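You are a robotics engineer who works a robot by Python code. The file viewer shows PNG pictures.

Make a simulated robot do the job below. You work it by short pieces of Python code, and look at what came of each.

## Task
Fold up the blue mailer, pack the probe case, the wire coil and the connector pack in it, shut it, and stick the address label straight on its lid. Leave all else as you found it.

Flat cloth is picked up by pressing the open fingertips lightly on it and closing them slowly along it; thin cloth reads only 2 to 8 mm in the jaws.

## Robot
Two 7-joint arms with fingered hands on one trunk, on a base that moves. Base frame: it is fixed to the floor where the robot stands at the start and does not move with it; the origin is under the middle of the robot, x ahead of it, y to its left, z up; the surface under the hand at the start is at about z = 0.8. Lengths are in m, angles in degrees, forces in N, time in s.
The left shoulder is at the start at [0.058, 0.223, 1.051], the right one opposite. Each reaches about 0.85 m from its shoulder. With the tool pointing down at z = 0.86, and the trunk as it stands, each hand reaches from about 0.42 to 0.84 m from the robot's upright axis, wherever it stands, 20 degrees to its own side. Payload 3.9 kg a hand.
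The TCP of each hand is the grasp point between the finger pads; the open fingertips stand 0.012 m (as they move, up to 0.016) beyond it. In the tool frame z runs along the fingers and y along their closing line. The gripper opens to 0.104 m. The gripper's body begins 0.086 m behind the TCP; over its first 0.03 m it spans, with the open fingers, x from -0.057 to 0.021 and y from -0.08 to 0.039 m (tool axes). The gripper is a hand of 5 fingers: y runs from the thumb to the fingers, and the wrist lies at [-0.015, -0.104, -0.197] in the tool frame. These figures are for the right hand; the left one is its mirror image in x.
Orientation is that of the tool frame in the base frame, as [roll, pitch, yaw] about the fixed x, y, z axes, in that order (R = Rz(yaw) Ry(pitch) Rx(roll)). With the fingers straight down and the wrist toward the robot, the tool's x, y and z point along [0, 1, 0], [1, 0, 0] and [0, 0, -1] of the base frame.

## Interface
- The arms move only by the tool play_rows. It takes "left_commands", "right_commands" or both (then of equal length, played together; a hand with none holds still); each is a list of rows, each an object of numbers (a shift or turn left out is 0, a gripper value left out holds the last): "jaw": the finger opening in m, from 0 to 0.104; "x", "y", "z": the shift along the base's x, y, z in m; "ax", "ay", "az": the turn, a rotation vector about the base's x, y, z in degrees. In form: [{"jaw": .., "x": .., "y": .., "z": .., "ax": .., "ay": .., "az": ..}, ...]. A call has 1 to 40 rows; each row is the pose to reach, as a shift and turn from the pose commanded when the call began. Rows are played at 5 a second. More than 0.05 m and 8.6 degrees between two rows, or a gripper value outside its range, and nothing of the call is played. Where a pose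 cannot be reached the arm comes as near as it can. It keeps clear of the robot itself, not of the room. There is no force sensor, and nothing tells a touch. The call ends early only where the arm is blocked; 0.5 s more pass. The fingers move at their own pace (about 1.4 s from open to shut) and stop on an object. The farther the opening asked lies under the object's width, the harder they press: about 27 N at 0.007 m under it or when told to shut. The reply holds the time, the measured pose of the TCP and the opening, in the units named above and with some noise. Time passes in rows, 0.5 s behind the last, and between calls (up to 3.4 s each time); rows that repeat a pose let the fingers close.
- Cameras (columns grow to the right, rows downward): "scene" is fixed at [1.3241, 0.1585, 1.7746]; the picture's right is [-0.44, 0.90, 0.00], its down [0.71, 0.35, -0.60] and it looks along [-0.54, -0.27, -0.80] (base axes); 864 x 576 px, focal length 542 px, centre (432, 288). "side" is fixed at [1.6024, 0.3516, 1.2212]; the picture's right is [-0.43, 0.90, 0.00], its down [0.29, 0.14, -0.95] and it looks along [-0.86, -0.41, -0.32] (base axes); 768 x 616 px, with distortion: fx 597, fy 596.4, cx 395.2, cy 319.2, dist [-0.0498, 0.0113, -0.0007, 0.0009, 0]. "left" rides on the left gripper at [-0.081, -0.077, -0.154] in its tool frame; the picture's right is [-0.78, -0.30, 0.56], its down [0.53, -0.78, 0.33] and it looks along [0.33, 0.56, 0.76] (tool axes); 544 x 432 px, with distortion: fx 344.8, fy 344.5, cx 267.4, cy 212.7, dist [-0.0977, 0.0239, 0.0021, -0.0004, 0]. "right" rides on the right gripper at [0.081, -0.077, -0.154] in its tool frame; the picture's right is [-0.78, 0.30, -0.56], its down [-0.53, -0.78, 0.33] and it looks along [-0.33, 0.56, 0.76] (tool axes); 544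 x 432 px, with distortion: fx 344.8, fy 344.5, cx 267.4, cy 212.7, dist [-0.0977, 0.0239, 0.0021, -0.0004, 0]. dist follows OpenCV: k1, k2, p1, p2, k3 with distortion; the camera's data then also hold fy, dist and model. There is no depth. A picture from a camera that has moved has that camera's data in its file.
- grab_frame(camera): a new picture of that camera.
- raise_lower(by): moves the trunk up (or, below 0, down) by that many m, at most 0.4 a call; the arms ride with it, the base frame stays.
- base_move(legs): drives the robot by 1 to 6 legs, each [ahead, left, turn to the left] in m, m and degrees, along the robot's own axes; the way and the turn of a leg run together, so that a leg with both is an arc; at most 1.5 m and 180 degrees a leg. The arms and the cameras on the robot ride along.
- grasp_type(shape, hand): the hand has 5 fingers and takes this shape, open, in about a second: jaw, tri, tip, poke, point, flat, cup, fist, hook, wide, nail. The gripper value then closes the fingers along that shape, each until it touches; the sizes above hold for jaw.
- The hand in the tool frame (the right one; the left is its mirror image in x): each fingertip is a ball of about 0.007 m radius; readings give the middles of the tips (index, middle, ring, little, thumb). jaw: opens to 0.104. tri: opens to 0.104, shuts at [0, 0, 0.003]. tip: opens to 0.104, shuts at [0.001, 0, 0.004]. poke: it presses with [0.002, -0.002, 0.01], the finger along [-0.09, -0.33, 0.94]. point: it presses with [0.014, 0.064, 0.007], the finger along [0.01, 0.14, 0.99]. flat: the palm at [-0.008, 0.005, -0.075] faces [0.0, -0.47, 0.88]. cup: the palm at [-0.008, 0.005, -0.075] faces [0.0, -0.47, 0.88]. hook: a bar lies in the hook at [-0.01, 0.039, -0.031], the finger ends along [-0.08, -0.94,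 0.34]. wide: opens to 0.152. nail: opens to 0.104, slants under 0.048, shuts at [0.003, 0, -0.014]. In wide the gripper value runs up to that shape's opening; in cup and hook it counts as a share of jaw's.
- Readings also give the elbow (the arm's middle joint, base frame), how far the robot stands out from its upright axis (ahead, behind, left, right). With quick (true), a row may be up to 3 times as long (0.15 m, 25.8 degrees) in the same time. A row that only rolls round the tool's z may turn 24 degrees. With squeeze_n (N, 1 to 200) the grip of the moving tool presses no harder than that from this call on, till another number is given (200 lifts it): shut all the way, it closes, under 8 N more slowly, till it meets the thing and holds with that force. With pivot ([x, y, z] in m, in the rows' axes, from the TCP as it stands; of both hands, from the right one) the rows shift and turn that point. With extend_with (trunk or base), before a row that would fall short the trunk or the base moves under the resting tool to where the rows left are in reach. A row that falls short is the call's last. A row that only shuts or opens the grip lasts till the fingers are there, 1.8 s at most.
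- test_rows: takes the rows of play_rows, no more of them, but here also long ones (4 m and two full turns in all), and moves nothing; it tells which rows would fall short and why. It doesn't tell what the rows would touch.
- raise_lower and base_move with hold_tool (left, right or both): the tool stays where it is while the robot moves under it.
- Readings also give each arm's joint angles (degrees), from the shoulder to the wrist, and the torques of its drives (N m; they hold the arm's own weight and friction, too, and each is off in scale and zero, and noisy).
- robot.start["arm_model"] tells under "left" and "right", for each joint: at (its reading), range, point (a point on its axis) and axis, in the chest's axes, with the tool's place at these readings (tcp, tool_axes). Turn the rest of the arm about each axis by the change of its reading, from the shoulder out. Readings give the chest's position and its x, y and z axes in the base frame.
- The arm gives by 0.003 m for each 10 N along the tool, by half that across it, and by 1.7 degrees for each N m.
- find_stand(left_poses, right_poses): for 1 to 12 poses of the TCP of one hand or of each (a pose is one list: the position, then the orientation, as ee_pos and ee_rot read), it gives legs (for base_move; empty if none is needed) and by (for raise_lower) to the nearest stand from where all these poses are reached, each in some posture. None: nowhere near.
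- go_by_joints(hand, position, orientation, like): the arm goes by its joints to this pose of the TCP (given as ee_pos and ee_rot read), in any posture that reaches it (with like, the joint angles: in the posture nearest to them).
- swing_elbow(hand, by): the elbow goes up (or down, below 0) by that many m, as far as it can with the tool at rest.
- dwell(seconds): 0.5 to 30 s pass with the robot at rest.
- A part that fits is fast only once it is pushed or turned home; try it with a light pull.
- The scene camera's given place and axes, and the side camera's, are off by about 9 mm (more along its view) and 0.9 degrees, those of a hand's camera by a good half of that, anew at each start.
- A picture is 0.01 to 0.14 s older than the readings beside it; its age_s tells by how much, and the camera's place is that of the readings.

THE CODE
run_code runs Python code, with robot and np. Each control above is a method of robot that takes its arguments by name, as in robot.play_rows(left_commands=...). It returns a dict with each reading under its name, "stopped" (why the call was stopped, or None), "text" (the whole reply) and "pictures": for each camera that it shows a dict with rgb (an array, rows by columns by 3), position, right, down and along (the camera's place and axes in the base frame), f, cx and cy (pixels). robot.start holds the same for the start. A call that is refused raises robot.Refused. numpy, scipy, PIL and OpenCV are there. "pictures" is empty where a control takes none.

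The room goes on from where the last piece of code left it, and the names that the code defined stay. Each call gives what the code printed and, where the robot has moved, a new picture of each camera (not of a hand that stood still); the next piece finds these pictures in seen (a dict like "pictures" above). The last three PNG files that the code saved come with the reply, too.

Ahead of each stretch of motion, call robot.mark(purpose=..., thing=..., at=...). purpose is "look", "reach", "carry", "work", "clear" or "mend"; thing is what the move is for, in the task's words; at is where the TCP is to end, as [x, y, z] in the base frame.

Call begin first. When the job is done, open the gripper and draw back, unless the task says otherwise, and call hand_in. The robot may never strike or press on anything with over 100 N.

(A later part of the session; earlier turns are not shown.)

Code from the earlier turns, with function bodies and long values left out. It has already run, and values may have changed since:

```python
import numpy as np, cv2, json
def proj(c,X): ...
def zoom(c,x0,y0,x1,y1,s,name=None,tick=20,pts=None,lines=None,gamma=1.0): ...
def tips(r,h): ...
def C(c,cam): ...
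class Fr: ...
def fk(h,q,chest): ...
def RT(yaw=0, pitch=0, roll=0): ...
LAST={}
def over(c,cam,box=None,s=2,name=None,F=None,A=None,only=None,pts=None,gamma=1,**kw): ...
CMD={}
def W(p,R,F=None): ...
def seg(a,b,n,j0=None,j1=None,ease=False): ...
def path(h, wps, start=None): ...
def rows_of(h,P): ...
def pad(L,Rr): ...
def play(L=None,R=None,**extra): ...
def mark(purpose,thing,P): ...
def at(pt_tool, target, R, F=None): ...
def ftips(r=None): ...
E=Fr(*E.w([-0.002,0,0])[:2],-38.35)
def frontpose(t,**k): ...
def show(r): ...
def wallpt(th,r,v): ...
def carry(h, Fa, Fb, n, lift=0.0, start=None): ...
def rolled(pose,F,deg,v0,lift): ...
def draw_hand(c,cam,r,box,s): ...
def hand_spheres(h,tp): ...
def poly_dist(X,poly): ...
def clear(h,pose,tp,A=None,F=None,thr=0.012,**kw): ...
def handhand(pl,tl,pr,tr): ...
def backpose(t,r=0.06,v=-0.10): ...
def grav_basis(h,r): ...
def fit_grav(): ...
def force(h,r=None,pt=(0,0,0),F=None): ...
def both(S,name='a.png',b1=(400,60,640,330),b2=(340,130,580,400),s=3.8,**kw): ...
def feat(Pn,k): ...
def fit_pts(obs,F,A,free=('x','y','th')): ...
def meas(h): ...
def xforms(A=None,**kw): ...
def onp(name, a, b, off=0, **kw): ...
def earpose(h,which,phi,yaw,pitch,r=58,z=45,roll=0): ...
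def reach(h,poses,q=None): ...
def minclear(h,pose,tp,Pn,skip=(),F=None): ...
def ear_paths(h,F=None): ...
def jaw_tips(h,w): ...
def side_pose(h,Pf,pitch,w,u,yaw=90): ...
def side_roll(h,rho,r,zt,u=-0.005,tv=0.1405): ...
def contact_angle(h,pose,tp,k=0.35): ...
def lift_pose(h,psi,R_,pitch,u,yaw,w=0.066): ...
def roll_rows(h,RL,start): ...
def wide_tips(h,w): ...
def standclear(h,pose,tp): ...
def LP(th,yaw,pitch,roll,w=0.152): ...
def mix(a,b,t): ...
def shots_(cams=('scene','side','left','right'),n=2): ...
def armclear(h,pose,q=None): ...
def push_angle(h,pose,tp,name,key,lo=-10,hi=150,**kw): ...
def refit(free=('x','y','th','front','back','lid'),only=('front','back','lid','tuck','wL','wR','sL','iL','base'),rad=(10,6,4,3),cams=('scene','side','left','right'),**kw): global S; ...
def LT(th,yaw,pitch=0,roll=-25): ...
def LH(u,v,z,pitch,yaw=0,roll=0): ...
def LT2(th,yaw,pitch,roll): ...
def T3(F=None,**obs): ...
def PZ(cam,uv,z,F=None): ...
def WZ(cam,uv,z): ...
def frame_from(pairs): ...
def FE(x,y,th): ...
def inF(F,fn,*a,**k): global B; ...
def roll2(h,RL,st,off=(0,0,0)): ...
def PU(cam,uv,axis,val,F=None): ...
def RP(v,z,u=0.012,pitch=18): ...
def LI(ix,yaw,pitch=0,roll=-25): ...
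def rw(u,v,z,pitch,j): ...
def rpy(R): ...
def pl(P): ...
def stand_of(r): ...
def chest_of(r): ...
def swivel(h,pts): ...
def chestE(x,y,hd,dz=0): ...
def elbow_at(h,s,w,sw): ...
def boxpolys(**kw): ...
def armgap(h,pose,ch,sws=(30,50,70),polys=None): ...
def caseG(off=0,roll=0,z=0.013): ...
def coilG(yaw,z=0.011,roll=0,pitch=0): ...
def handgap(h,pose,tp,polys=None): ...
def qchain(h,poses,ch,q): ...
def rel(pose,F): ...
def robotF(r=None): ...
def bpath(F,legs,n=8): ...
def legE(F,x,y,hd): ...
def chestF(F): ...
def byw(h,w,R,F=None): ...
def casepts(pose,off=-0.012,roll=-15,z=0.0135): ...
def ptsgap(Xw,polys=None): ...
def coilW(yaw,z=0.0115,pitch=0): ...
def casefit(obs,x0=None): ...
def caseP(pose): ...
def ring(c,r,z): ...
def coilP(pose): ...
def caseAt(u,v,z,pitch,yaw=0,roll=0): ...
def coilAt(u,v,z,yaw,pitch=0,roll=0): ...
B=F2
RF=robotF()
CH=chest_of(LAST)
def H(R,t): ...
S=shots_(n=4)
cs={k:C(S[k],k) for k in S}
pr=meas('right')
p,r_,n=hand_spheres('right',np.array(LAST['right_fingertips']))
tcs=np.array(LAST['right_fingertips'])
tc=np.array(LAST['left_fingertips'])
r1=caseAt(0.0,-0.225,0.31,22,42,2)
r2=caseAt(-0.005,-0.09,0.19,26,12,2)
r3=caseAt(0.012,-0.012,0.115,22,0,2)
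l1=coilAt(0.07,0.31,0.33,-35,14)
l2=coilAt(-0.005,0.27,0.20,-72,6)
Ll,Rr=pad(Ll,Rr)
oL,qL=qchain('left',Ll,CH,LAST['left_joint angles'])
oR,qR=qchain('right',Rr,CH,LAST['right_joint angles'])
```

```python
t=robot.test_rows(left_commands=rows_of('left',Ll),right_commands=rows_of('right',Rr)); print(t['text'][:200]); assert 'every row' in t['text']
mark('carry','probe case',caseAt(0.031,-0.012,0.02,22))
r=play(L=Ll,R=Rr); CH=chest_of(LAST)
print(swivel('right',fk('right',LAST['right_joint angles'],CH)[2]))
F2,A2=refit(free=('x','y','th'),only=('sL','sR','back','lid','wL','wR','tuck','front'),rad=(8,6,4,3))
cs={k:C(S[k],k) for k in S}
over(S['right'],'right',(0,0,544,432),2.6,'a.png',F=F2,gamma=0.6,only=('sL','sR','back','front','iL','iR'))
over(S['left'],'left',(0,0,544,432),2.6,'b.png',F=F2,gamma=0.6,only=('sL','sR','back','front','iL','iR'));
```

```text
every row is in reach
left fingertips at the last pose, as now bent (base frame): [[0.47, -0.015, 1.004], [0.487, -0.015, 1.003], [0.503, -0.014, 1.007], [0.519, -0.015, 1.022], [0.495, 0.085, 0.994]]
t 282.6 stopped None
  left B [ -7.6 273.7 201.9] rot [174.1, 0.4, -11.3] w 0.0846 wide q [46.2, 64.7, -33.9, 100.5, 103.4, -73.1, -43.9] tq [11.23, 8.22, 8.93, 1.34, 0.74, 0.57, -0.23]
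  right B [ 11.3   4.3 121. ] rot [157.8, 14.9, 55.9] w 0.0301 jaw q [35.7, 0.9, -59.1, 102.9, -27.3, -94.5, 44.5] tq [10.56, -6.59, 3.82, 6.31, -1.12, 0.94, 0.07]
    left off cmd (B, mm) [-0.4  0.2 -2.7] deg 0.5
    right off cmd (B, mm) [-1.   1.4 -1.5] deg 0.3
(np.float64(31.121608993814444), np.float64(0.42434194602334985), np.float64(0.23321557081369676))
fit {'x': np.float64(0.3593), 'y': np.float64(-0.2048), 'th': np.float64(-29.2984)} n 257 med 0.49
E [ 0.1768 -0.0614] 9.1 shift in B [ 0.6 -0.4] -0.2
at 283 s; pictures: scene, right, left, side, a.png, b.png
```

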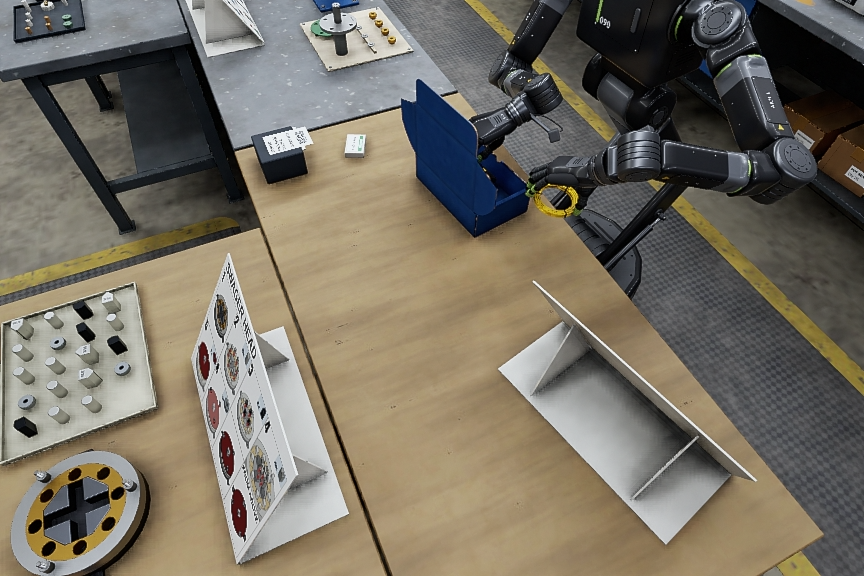

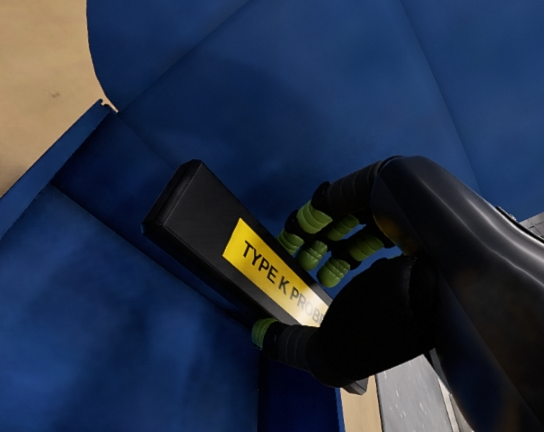

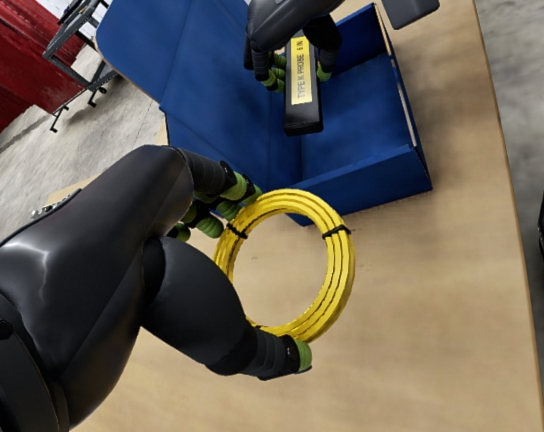

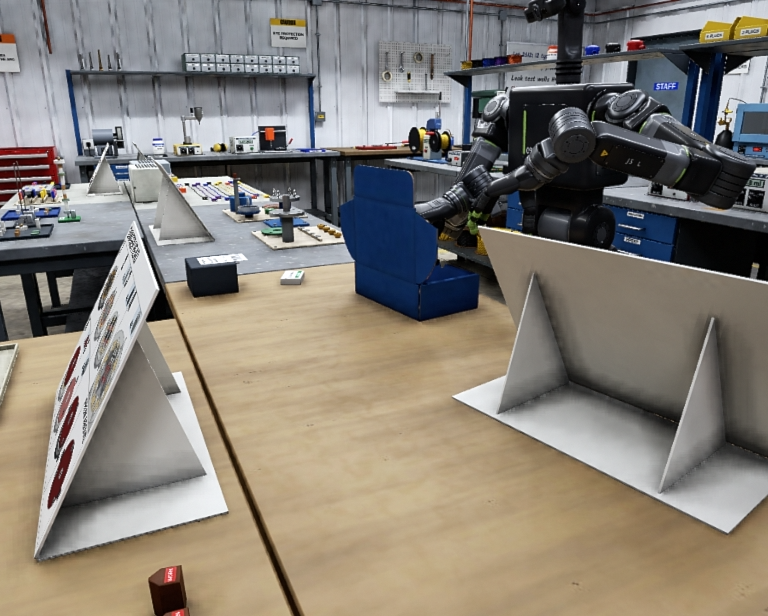

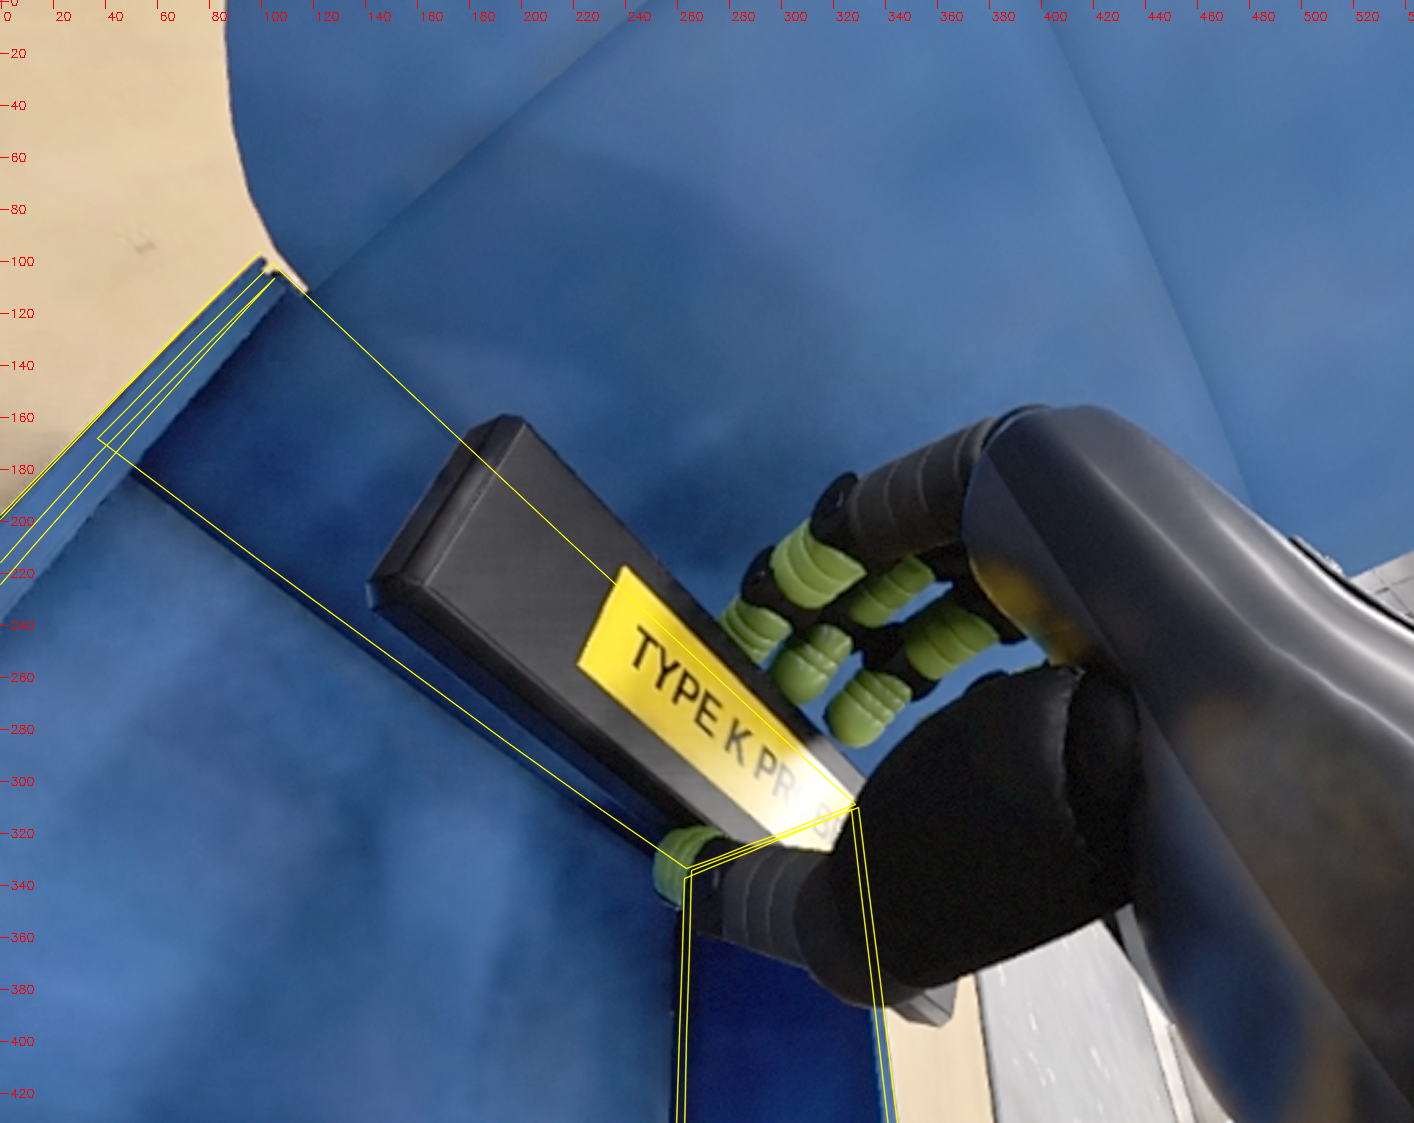

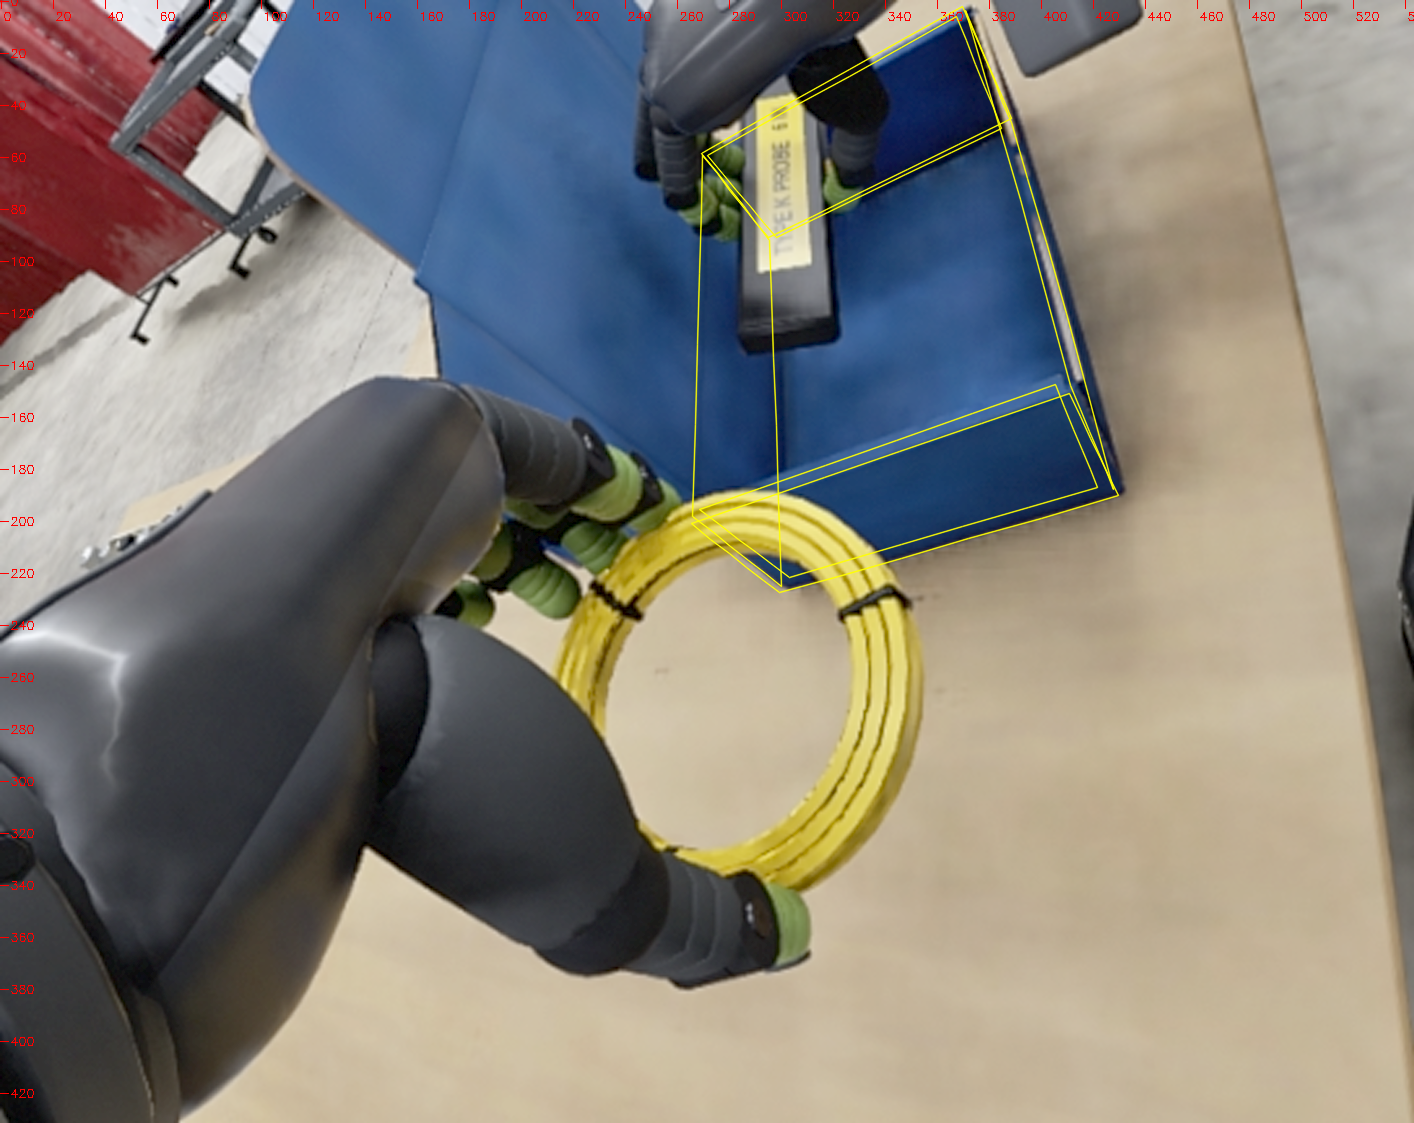

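```python
B=Fr(*F2.w([-0.001,-0.0015,0])[:2],F2.th)
P=caseAt(0.029,-0.008,0.0175,22,0,1); X=B.l(caseP(P)); P=(P[0]+[0,0,0.0030-X[:,2].min()],P[1])
Pa=(P[0]+B.R@[-0.006,0,0.035],P[1])
t47=jaw_tips('right',0.047); t28=jaw_tips('right',0.028)
th=B.l(P[0]+P[1]@t47[4]); print(np.round(th*1000,1),clear('right',P,t47,thr=0.02))
Rn=B.R.T@caseAt(0,0,0,27,0,1)[1]
N1=at(t28[4],[0.0225,th[1],0.0135],Rn); print(np.round(B.l(N1[0]+t28@N1[1].T)*1000),clear('right',N1,t28,thr=0.02))
N2=(N1[0]+B.R@[-0.012,0,0.02],N1[1])
Rr=path('right',[(Pa,None,0.022),(P,None,0.009),(P,None,0.01),(P,0.047,0.01),(P,0.047,0.01)])
Nn=seg(P,N1,4,0.047,0.028)+[(N1[0],N1[1],None)]+seg(N1,N2,2)
for q in Nn: print(clear('right',q,jaw_tips('right',q[2] or 0.028),thr=0.008))
r=play(R=Rr); print(force('right')); ftips()
assert not r['stopped']
mark('work','probe case',N1)
r=play(R=Nn); print(force('right')); ftips()
S=shots_(); cs={k:C(S[k],k) for k in S}
over(S['right'],'right',(0,0,544,432),2.6,'a.png',gamma=0.55,only=('sL','sR','back','front','iL','iR'))
over(S['left'],'left',(220,0,460,240),5,'b.png',gamma=0.55,only=('sL','sR','back','front'));
```

```text
[ 0.7  5.3 12.4] base:thT:2 front:ring_:16 back:mid:3 lid:mid:6 sL:cam:20 table:thT:5
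[[ 62.  12.  30.]
 [ 60.  -4.  35.]
 [ 58. -18.  43.]
 [ 53. -30.  58.]
 [ 23.   5.  13.]] base:thT:3 front:cam:7 back:mid:1 lid:mid:3 efL:cam:9 sL:cam:7 rimL:cam:8 iL:cam:10 table:thT:6
base:thT:2 back:mid:3 lid:mid:5 table:thT:5
base:thT:2 back:mid:2 lid:mid:5 table:thT:5
base:thT:2 back:mid:1 lid:mid:4 table:thT:5
base:thT:3 front:cam:7 back:mid:1 lid:mid:3 sL:cam:7 table:thT:6
base:thT:3 front:cam:7 back:mid:1 lid:mid:3 sL:cam:7 table:thT:6
back:mid:7 lid:mid:7

t 285.9 stopped None
  left B [ -8.2 275.8 202.2] rot [174.1, 0.4, -11.4] w 0.0846 wide q [46.1, 64.7, -33.9, 100.4, 103.4, -73.1, -44.0] tq [11.39, 8.17, 8.84, 1.21, 0.68, 0.53, -0.22]
  right B [27.8  8.9 27.7] rot [157.7, 15.8, 55.4] w 0.0474 jaw q [31.8, 1.1, -61.9, 88.0, -31.8, -81.4, 54.5] tq [8.18, -5.22, 2.65, 6.11, -0.34, 0.2, 0.05]
    right off cmd (B, mm) [-1.5  1.8  1. ] deg 0.5
(array([-3.3,  0.3, -1.7]), 1.7)
  left tips B: ix [  3.4 220.9 204.3] mid [ 18.1 228.6 203.2] th [-23.7 319.  194.2] tool ix/th [-0.0058, 0.0557, 0.0037] [-0.0014, -0.0464, 0.0033]
  right tips B: ix [57.6 13.9 33.8] mid [56.7 -2.6 38.4] th [-0.2  8.2 14. ] tool ix/th [0.0058, 0.03, 0.0037] [0.0006, -0.0311, 0.0025]
t 287.8 stopped None
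  left B [ -8.3 277.2 201.1] rot [174.1, 0.4, -11.3] w 0.0852 wide q [46.2, 64.6, -33.9, 100.2, 103.4, -73.2, -44.1] tq [11.88, 7.38, 8.61, 0.95, 0.59, 0.45, -0.17]
  right B [28.   8.5 44.8] rot [152.5, 15.5, 54.0] w 0.0289 jaw q [31.1, 1.8, -63.0, 90.6, -36.7, -81.6, 56.1] tq [9.91, -6.69, 3.18, 6.59, -1.07, 0.48, 0.05]
    right off cmd (B, mm) [-1.1  1.8 -1.1] deg 0.5
(array([-2.3,  0.5,  1.4]), 2.2)
  left tips B: ix [  3.4 222.4 203.2] mid [ 18.  230.1 202.1] th [-22.3 321.9 193.3] tool ix/th [-0.0058, 0.0557, 0.0037] [0.0006, -0.0473, 0.0029]
  right tips B: ix [49.2 13.4 48.7] mid [47.3 -2.6 53.3] th [ 8.4  7.3 30.9] tool ix/th [0.006, 0.0208, 0.0044] [0.0003, -0.0238, 0.0038]
at 288 s; pictures: scene, right, side, a.png, b.png
```

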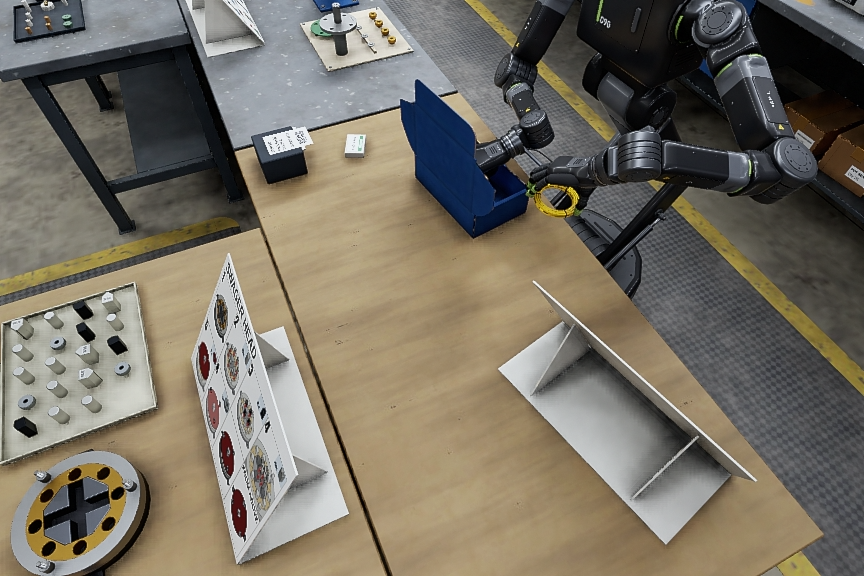

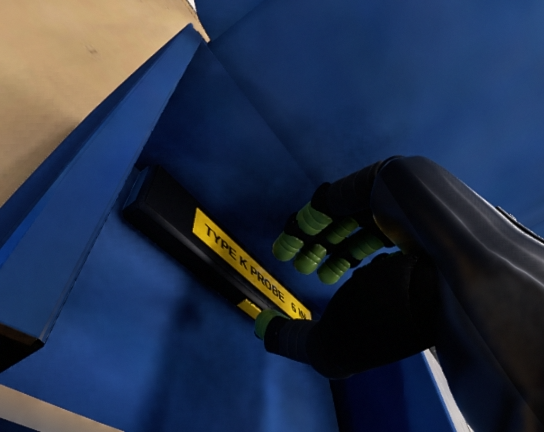

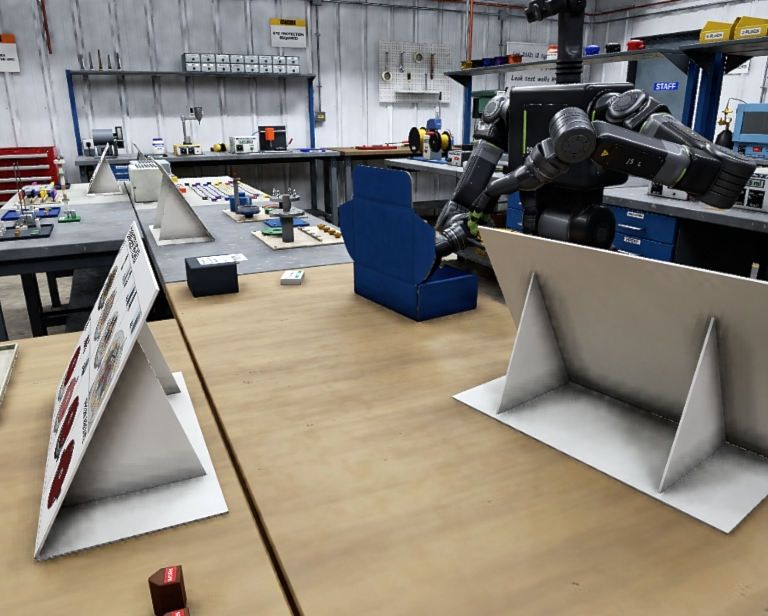

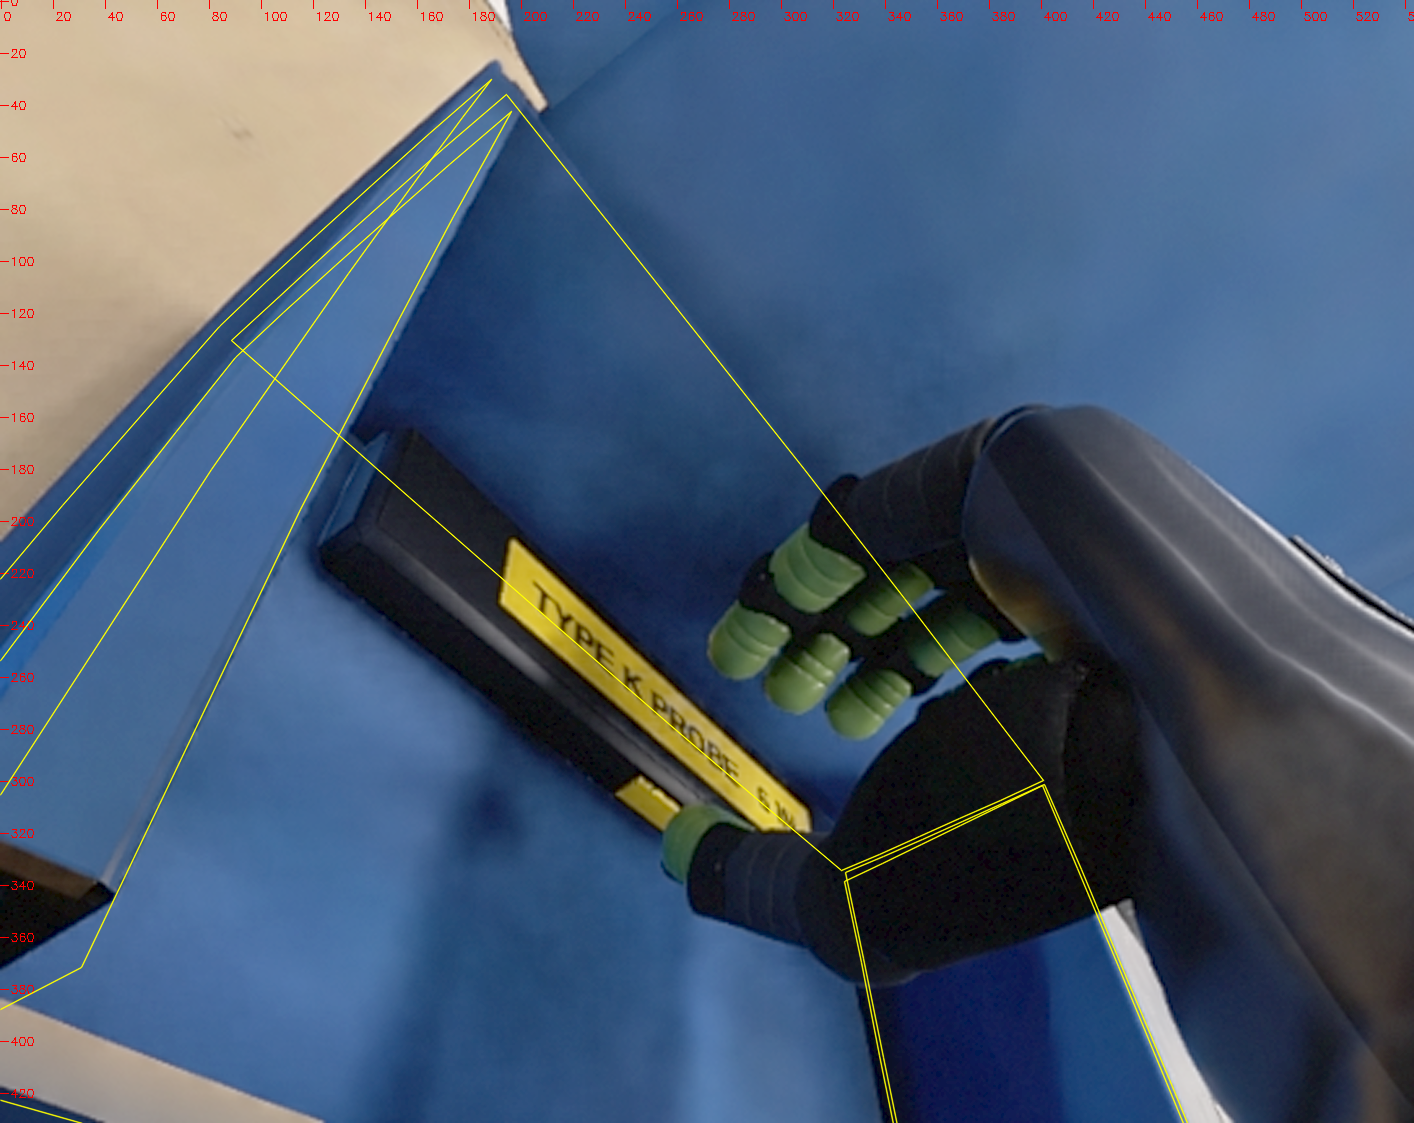

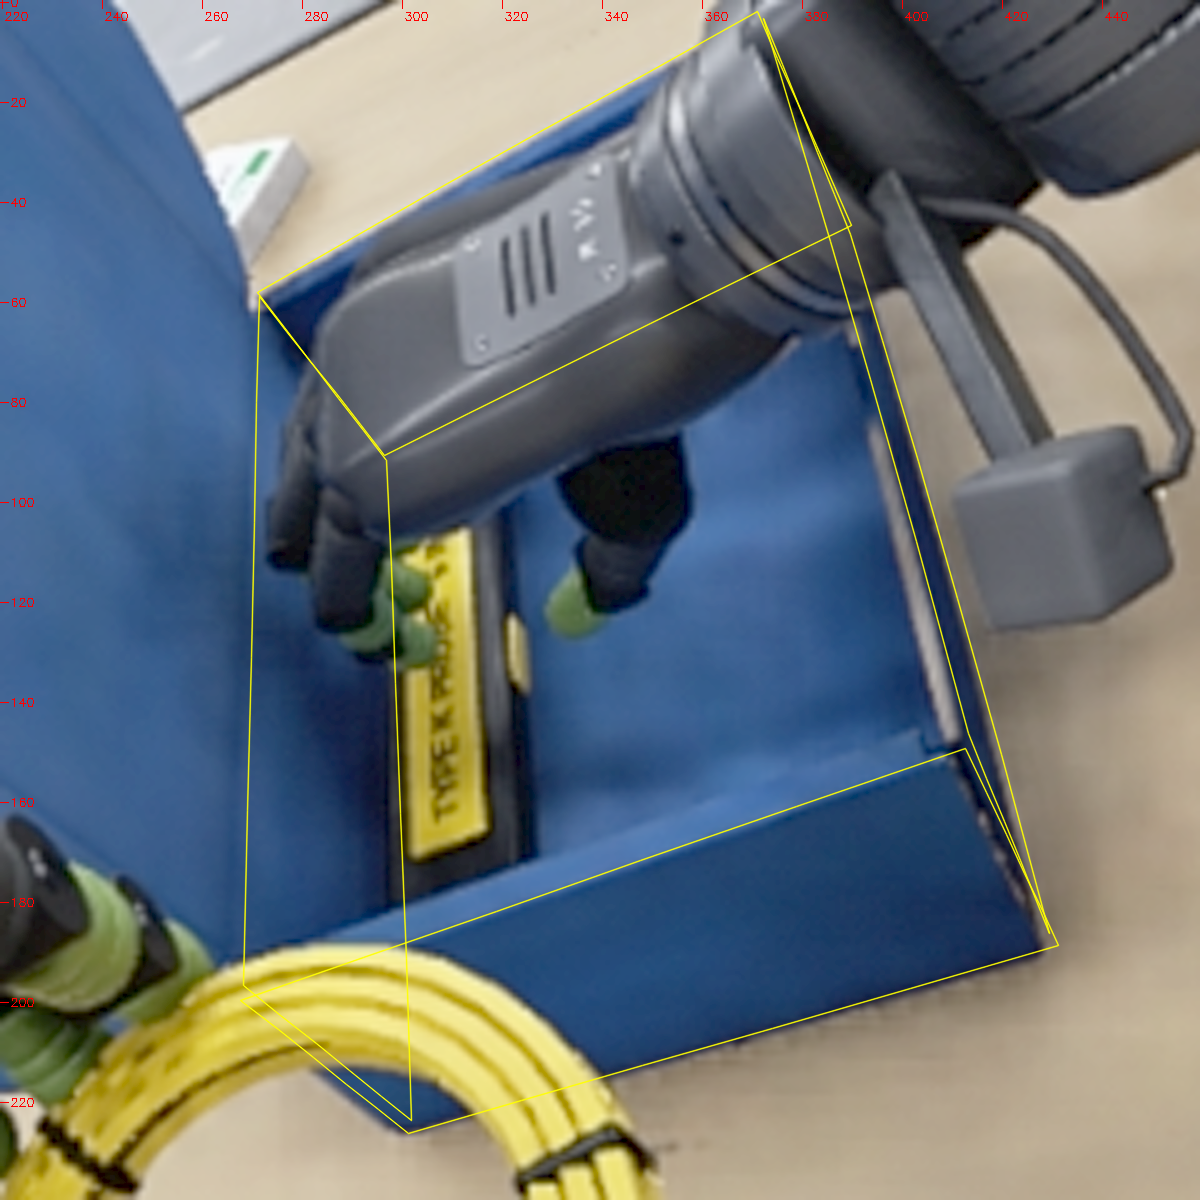

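```python
F2,A2=refit(free=('x','y','th'),only=('sL','sR','back','lid','wL','wR','tuck','front'),rad=(8,6,4,3),cams=('scene','side','left'))
cs={k:C(S[k],k) for k in S}; B=F2
print([PZ('right',uv,0.0186) for uv in[(197,206.5),(192,231),(310,309)]],[PZ('left',uv,0.0186) for uv in[(302,171.3),(317.3,166.5),(313.3,105)]],[PZ('left',uv,0.0026) for uv in[(326.3,170),(321,101)]])
zoom(S['scene'],335,122,385,168,22,'a.png',tick=5); zoom(S['side'],272,258,316,294,26,'b.png',tick=5);
```

```text
fit {'x': np.float64(0.3645), 'y': np.float64(-0.2076), 'th': np.float64(-30.7394)} n 212 med 0.7
E [ 0.1826 -0.0603] 7.6 shift in B [6.9 1.7] -1.4
Traceback (most recent call last):
  File "code167", line 3, in <module>
    print([PZ('right',uv,0.0186) for uv in[(197,206.5),(192,231),(310,309)]],[PZ('left',uv,0.0186) for uv in[(302,171.3),(317.3,166.5),(313.3,105)]],[PZ('left',uv,0.0026) for uv in[(326.3,170),(321,101)]])
           ~~^^^^^^^^^^^^^^^^^^^
  File "code78", line 4, in PZ
    def PZ(cam,uv,z,F=None): return np.round((F or B).l(onz(cs[cam],[uv],0.8+z)[0] if np.ndim(onz(cs[cam],[uv],0.8+z))==2 else onz(cs[cam],uv,0.8+z))*1000,1)
                                                                                                  ~~^^^^^
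KeyError: 'right'
at 288 s; pictures: none, as the robot has not moved
```

```python
S=shots_(n=5); cs={k:C(S[k],k) for k in S}
print([PZ('right',uv,0.0186) for uv in[(197,206.5),(192,231),(310,309)]],[PZ('left',uv,0.0186) for uv in[(302,171.3),(317.3,166.5),(313.3,105)]],[PZ('left',uv,0.0026) for uv in[(326.3,170),(321,101)]])
zoom(S['scene'],335,122,385,168,22,'a.png',tick=5); zoom(S['side'],272,258,316,294,26,'b.png',tick=5);
```

```text
[array([62.5, 57.7, 18.6]), array([39.6, 57.7, 18.6]), array([ 65.6, -72.8,  18.6])] [array([60.2, 58.1, 18.6]), array([36.8, 59.1, 18.6]), array([ 38.9, -58.1,  18.6])] [array([31.3, 56.8,  2.6]), array([ 33.1, -78.4,   2.6])]
at 288 s; pictures: a.png, b.png
```

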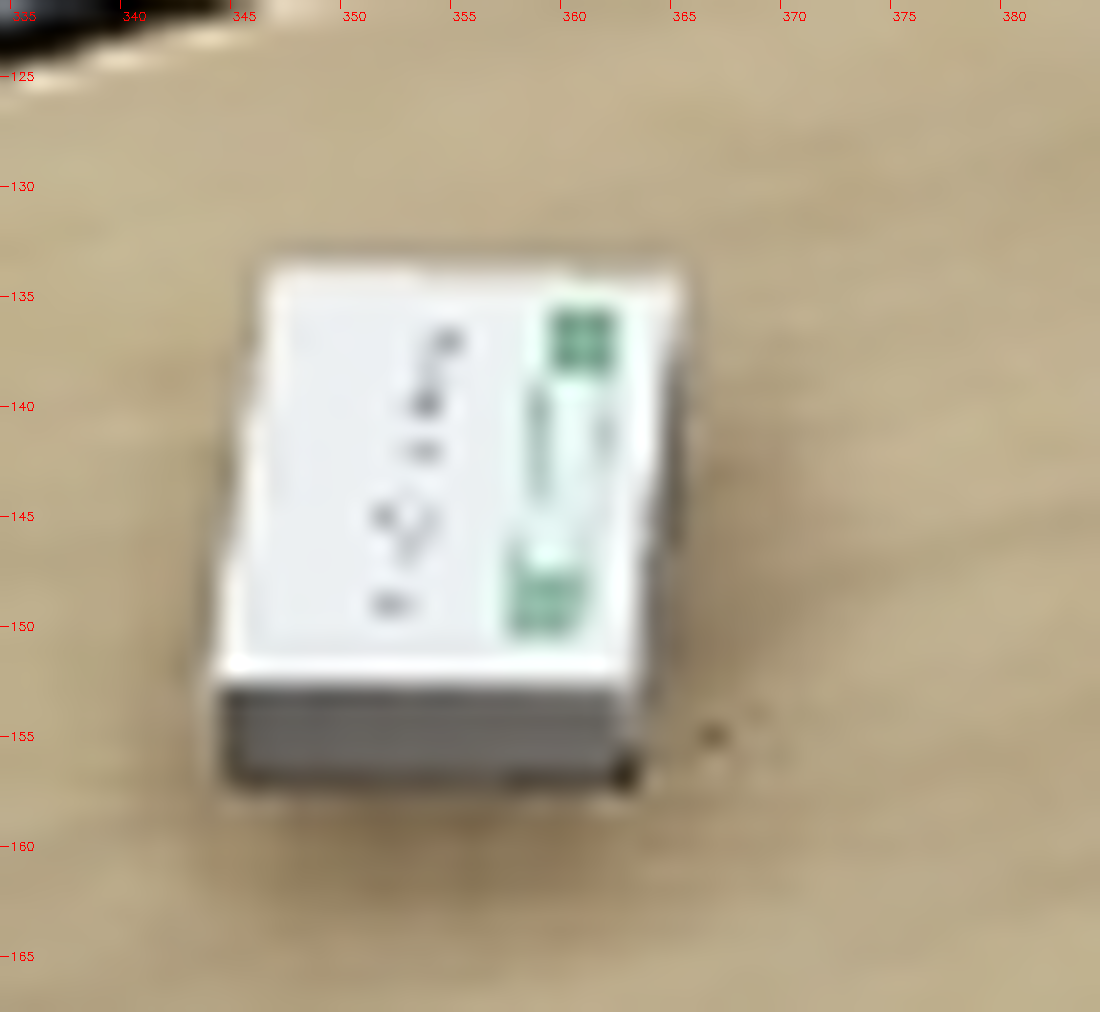

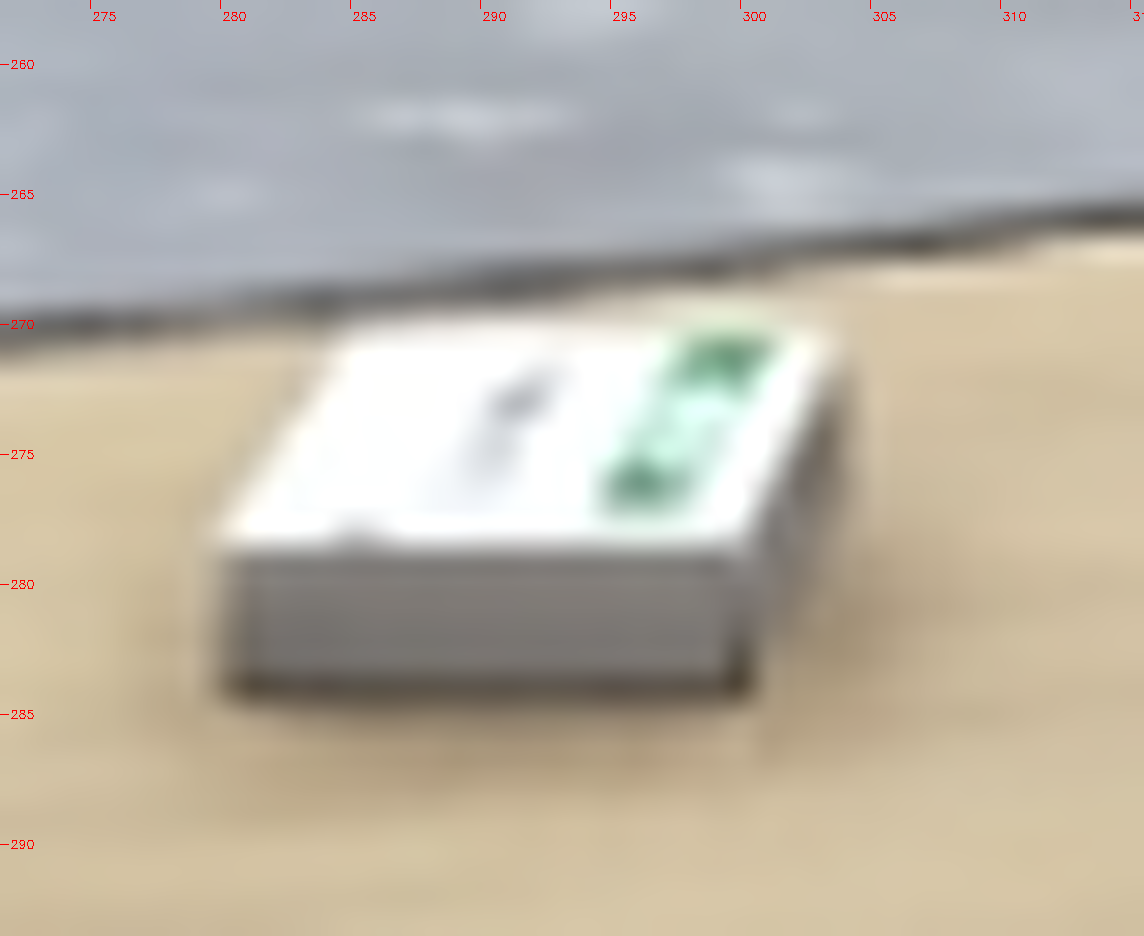

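```python
for a,b in[((346.6,133.3),(284.6,270)),((365.6,134),(303.6,270)),((363.2,152.6),(300.3,278.5)),((344.2,152.4),(279.8,278.6))]: print(T3(E,scene=a,side=b),PZ('scene',a,0.017,E))
print(PZ('scene',(344.6,157.3),0,E),PZ('scene',(363.4,157.5),0,E),PZ('side',(280.2,284.3),0,E),PZ('side',(300.4,284.3),0,E))
Q=np.array([PZ('scene',a,0.017,E) for a in[(346.6,133.3),(365.6,134),(363.2,152.6),(344.2,152.4)]])[:,:2]
print(Q.mean(0),[ (np.linalg.norm(Q[i]-Q[(i+1)%4]).round(1),np.degrees(np.arctan2(*(Q[i]-Q[(i+1)%4])[::-1])).round(1)) for i in range(4)])
```

```text
(array([ 388.4, -402.5,   18. ]), [[0.1, 0.0], [-0.1, -0.0]]) [ 388.2 -403.8   17. ]
(array([ 341.9, -377.4,   18.6]), [[-0.3, 0.0], [0.3, -0.0]]) [ 340.6 -379.2   17. ]
(array([ 374. , -308.6,   15.5]), [[0.1, 0.0], [-0.2, -0.0]]) [ 374.9 -307.    17. ]
(array([ 421.4, -330.7,   15.5]), [[-0.1, 0.0], [0.0, -0.0]]) [ 421.7 -328.8   17. ]
[ 422.5 -329.3    0. ] [ 375.7 -307.4    0. ] [ 421.2 -331.4    0. ] [ 374.1 -308.6    0. ]
[ 381.35 -354.7 ] [(np.float64(53.6), np.float64(-27.3)), (np.float64(79.9), np.float64(-115.4)), (np.float64(51.6), np.float64(155.0)), (np.float64(82.1), np.float64(65.9))]
at 288 s; pictures: none, as the robot has not moved
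```

```python
PK=np.array([0.3815,-0.355]); PA=-26.0; pa=np.array([np.cos(np.radians(PA)),np.sin(np.radians(PA))]); pn=np.array([-pa[1],pa[0]])
def packG(z,off=0.008): return W([*(PK+pn*off),z],RT(PA),E)
t72=jaw_tips('right',0.072)
r1=W([0.005,0.0,0.125],RT(0,22,-12)); r2=W([-0.005,-0.15,0.15],RT(-8,14,-4)); r3=W([0.04,-0.335,0.13],RT(-24,6,0)); r4=W([0.135,-0.335,0.085],RT(-32,1,0)); r5=packG(0.05)
Rr=path('right',[(r1,None,0.022),(r2,0.05,0.04),(r3,0.072,0.04),(r4,0.072,0.03),(r5,0.072,0.02)])
l1=coilAt(-0.018,0.12,0.165,-84,2); l2=coilAt(-0.022,0.042,0.105,-90,0)
Ll=[(CMD['left'][0],CMD['left'][1],None)]*6+path('left',[(l1,None,0.025),(l2,None,0.018)])
Ll,Rr=pad(Ll,Rr)
oL,qL=qchain('left',Ll,CH,LAST['left_joint angles']); oR,qR=qchain('right',Rr,CH,LAST['right_joint angles'])
for a,b,x,y in zip(Ll,Rr,oL,oR): print(handgap('left',a,tc)[1],armgap('left',a,CH)[:3],ptsgap(coilP(a))[1],x,'|',handgap('right',b,jaw_tips('right',b[2] or 0.028))[1],armgap('right',b,CH)[::2],y,handhand(a,tc,b,t72))
print(np.round(qL),np.round(qR),handgap('right',packG(0.012),t72),armgap('right',packG(0.012),CH))
t=robot.test_rows(left_commands=rows_of('left',Ll),right_commands=rows_of('right',Rr)); print(t['text'][:200])
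```

```text
litT:66 (438, 229, 255) 84 (0, 42, 68) | mid:24 (455, 91) (0, 26, 29) LixT-Rcam:129
litT:66 (438, 229, 255) 84 (0, 42, 68) | mid:28 (440, 113) (0, 25, 27) LixT-Rcam:128
litT:66 (438, 229, 255) 84 (0, 42, 69) | mid:31 (425, 135) (0, 24, 25) LixT-Rcam:132
litT:66 (438, 229, 255) 84 (0, 42, 69) | mid:35 (412, 150) (0, 23, 23) Lix-Rcam:138
litT:66 (438, 229, 255) 84 (0, 43, 69) | mid:29 (391, 155) (0, 26, 20) Lix-Rcam:162
litT:66 (438, 229, 255) 84 (0, 43, 69) | mid:31 (374, 162) (0, 25, 18) Lix-Rcam:190
litT:50 (436, 228, 236) 71 (0, 42, 69) | mid:33 (360, 171) (0, 23, 16) Lix-Rcam:203
litT:42 (434, 229, 217) 62 (0, 42, 68) | mid:35 (350, 184) (0, 21, 15) Lix-Rcam:218
litT:41 (434, 233, 199) 55 (0, 42, 68) | ix:25 (358, 176) (0, 22, 15) Lmid-Rcam:221
litT:42 (435, 238, 182) 54 (0, 42, 68) | ix:37 (370, 172) (0, 22, 16) Lmid-Rcam:226
lit:43 (437, 245, 162) 54 (0, 42, 68) | ix:68 (385, 173) (0, 23, 18) Lmid-Rcam:234
lit:43 (440, 254, 140) 54 (0, 43, 68) | palm:98 (403, 170) (0, 24, 20) Lmid-Rcam:245
lit:42 (445, 264, 118) 53 (0, 44, 69) | cam:105 (423, 172) (0, 25, 22) Lmid-Rcam:258
palm:43 (448, 270, 104) 54 (0, 45, 69) | cam:77 (452, 147) (0, 27, 23) Lmid-Rcam:245
palm:44 (451, 274, 90) 54 (0, 45, 70) | cam:52 (481, 123) (0, 29, 24) Lmid-Rcam:237
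palm:44 (455, 277, 77) 49 (0, 46, 70) | cam:34 (511, 102) (0, 32, 24) Lmid-Rcam:233
thT:41 (460, 279, 65) 43 (0, 48, 70) | cam:31 (540, 84) (0, 35, 24) Lmid-Rcam:234
thT:38 (465, 281, 55) 34 (0, 49, 70) | cam:27 (552, 68) (0, 37, 25) Lring-Rcam:221
thT:40 (471, 283, 46) 25 (0, 49, 70) | cam:28 (564, 53) (0, 38, 26) Lring-Rcam:209
thT:40 (471, 283, 46) 25 (0, 49, 70) | cam:35 (576, 39) (0, 37, 26) Lring-Rcam:206
[ 65.  34. -69.  94.  89. -66. -37.] [ 49.  14. -21.  60.   1. -73.  42.] ['cam:610', 'wrist:30'] (588, 664, 30, 153)
every row is in reach
left fingertips at the last pose, as now bent (base frame): [[0.335, -0.201, 0.903], [0.351, -0.207, 0.903], [0.367, -0.212, 0.907], [0.38, -0.22, 0.922], [0.392, -0.115, 0.904]]
at 288 s; pictures: scene, side
```

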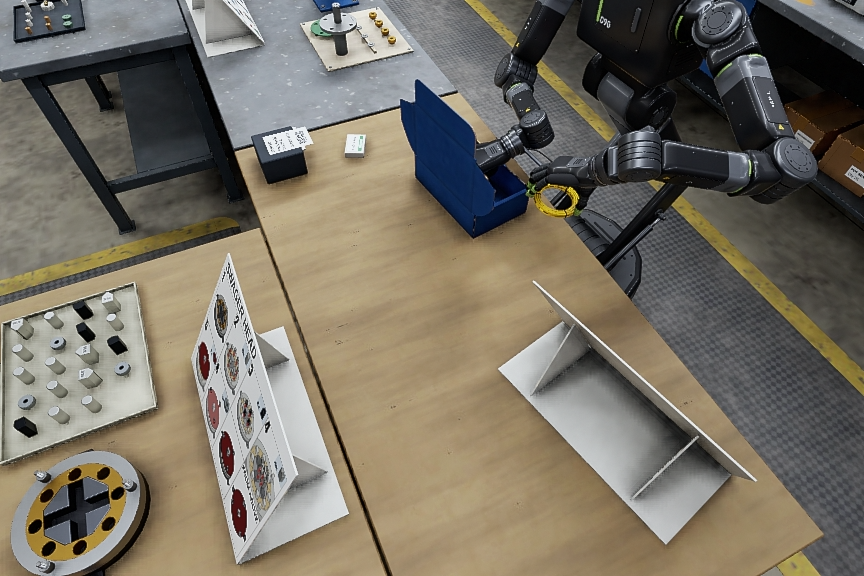

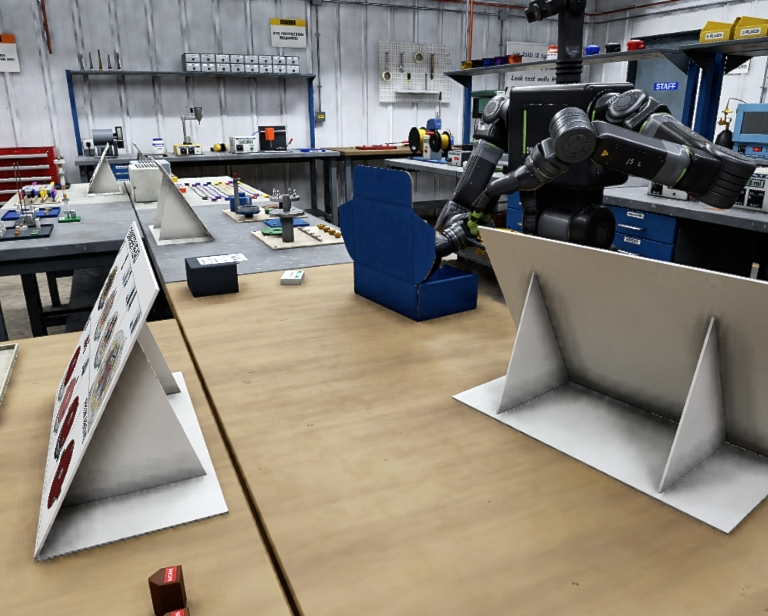

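```python
r3=W([0.035,-0.35,0.13],RT(-24,6,0)); r4=W([0.135,-0.347,0.085],RT(-32,1,0))
Rr=path('right',[(r1,None,0.022),(r2,0.05,0.04),(r3,0.072,0.042),(r4,0.072,0.03),(r5,0.072,0.02)])
mark('carry','wire coil',coilAt(-0.022,0.042,0.0095,-90))
r=play(L=Ll,R=Rr); CH=chest_of(LAST)
S=shots_(); cs={k:C(S[k],k) for k in S}
Q=E.w(np.array([[*(PK+pa*a+pn*b),0.017] for a,b in[(-.0263,-.0405),(-.0263,.0405),(.0263,.0405),(.0263,-.0405),(-.0263,-.0405)]]))
zoom(S['right'],80,100,480,432,3.3,'a.png',lines=[proj(cs['right'],Q)],pts=proj(cs['right'],tips(LAST,'right')))
over(S['left'],'left',(0,0,544,432),2.6,'b.png',gamma=0.55,only=('sL','sR','back','front','iL','iR'));
```

```text
t 293.0 stopped None
  left B [-22.4  46.4 105.9] rot [179.8, 0.4, -30.5] w 0.0852 wide q [54.0, 31.1, -53.2, 94.2, 80.9, -74.9, -39.1] tq [15.6, 0.96, 8.15, 2.78, 0.59, 0.45, -0.16]
  right B [ 161.6 -308.    47.5] rot [-179.6, 0.3, 25.7] w 0.0719 jaw q [48.8, 14.8, -23.6, 61.6, 1.5, -74.7, 44.6] tq [15.48, 2.11, 3.1, 7.18, -0.49, 0.77, 0.04]
    left off cmd (B, mm) [ 0.6  0.9 -4.1] deg 0.5
    right off cmd (B, mm) [-0.9  3.8 -2.5] deg 0.5
at 293 s; pictures: scene, right, left, side, a.png, b.png
```

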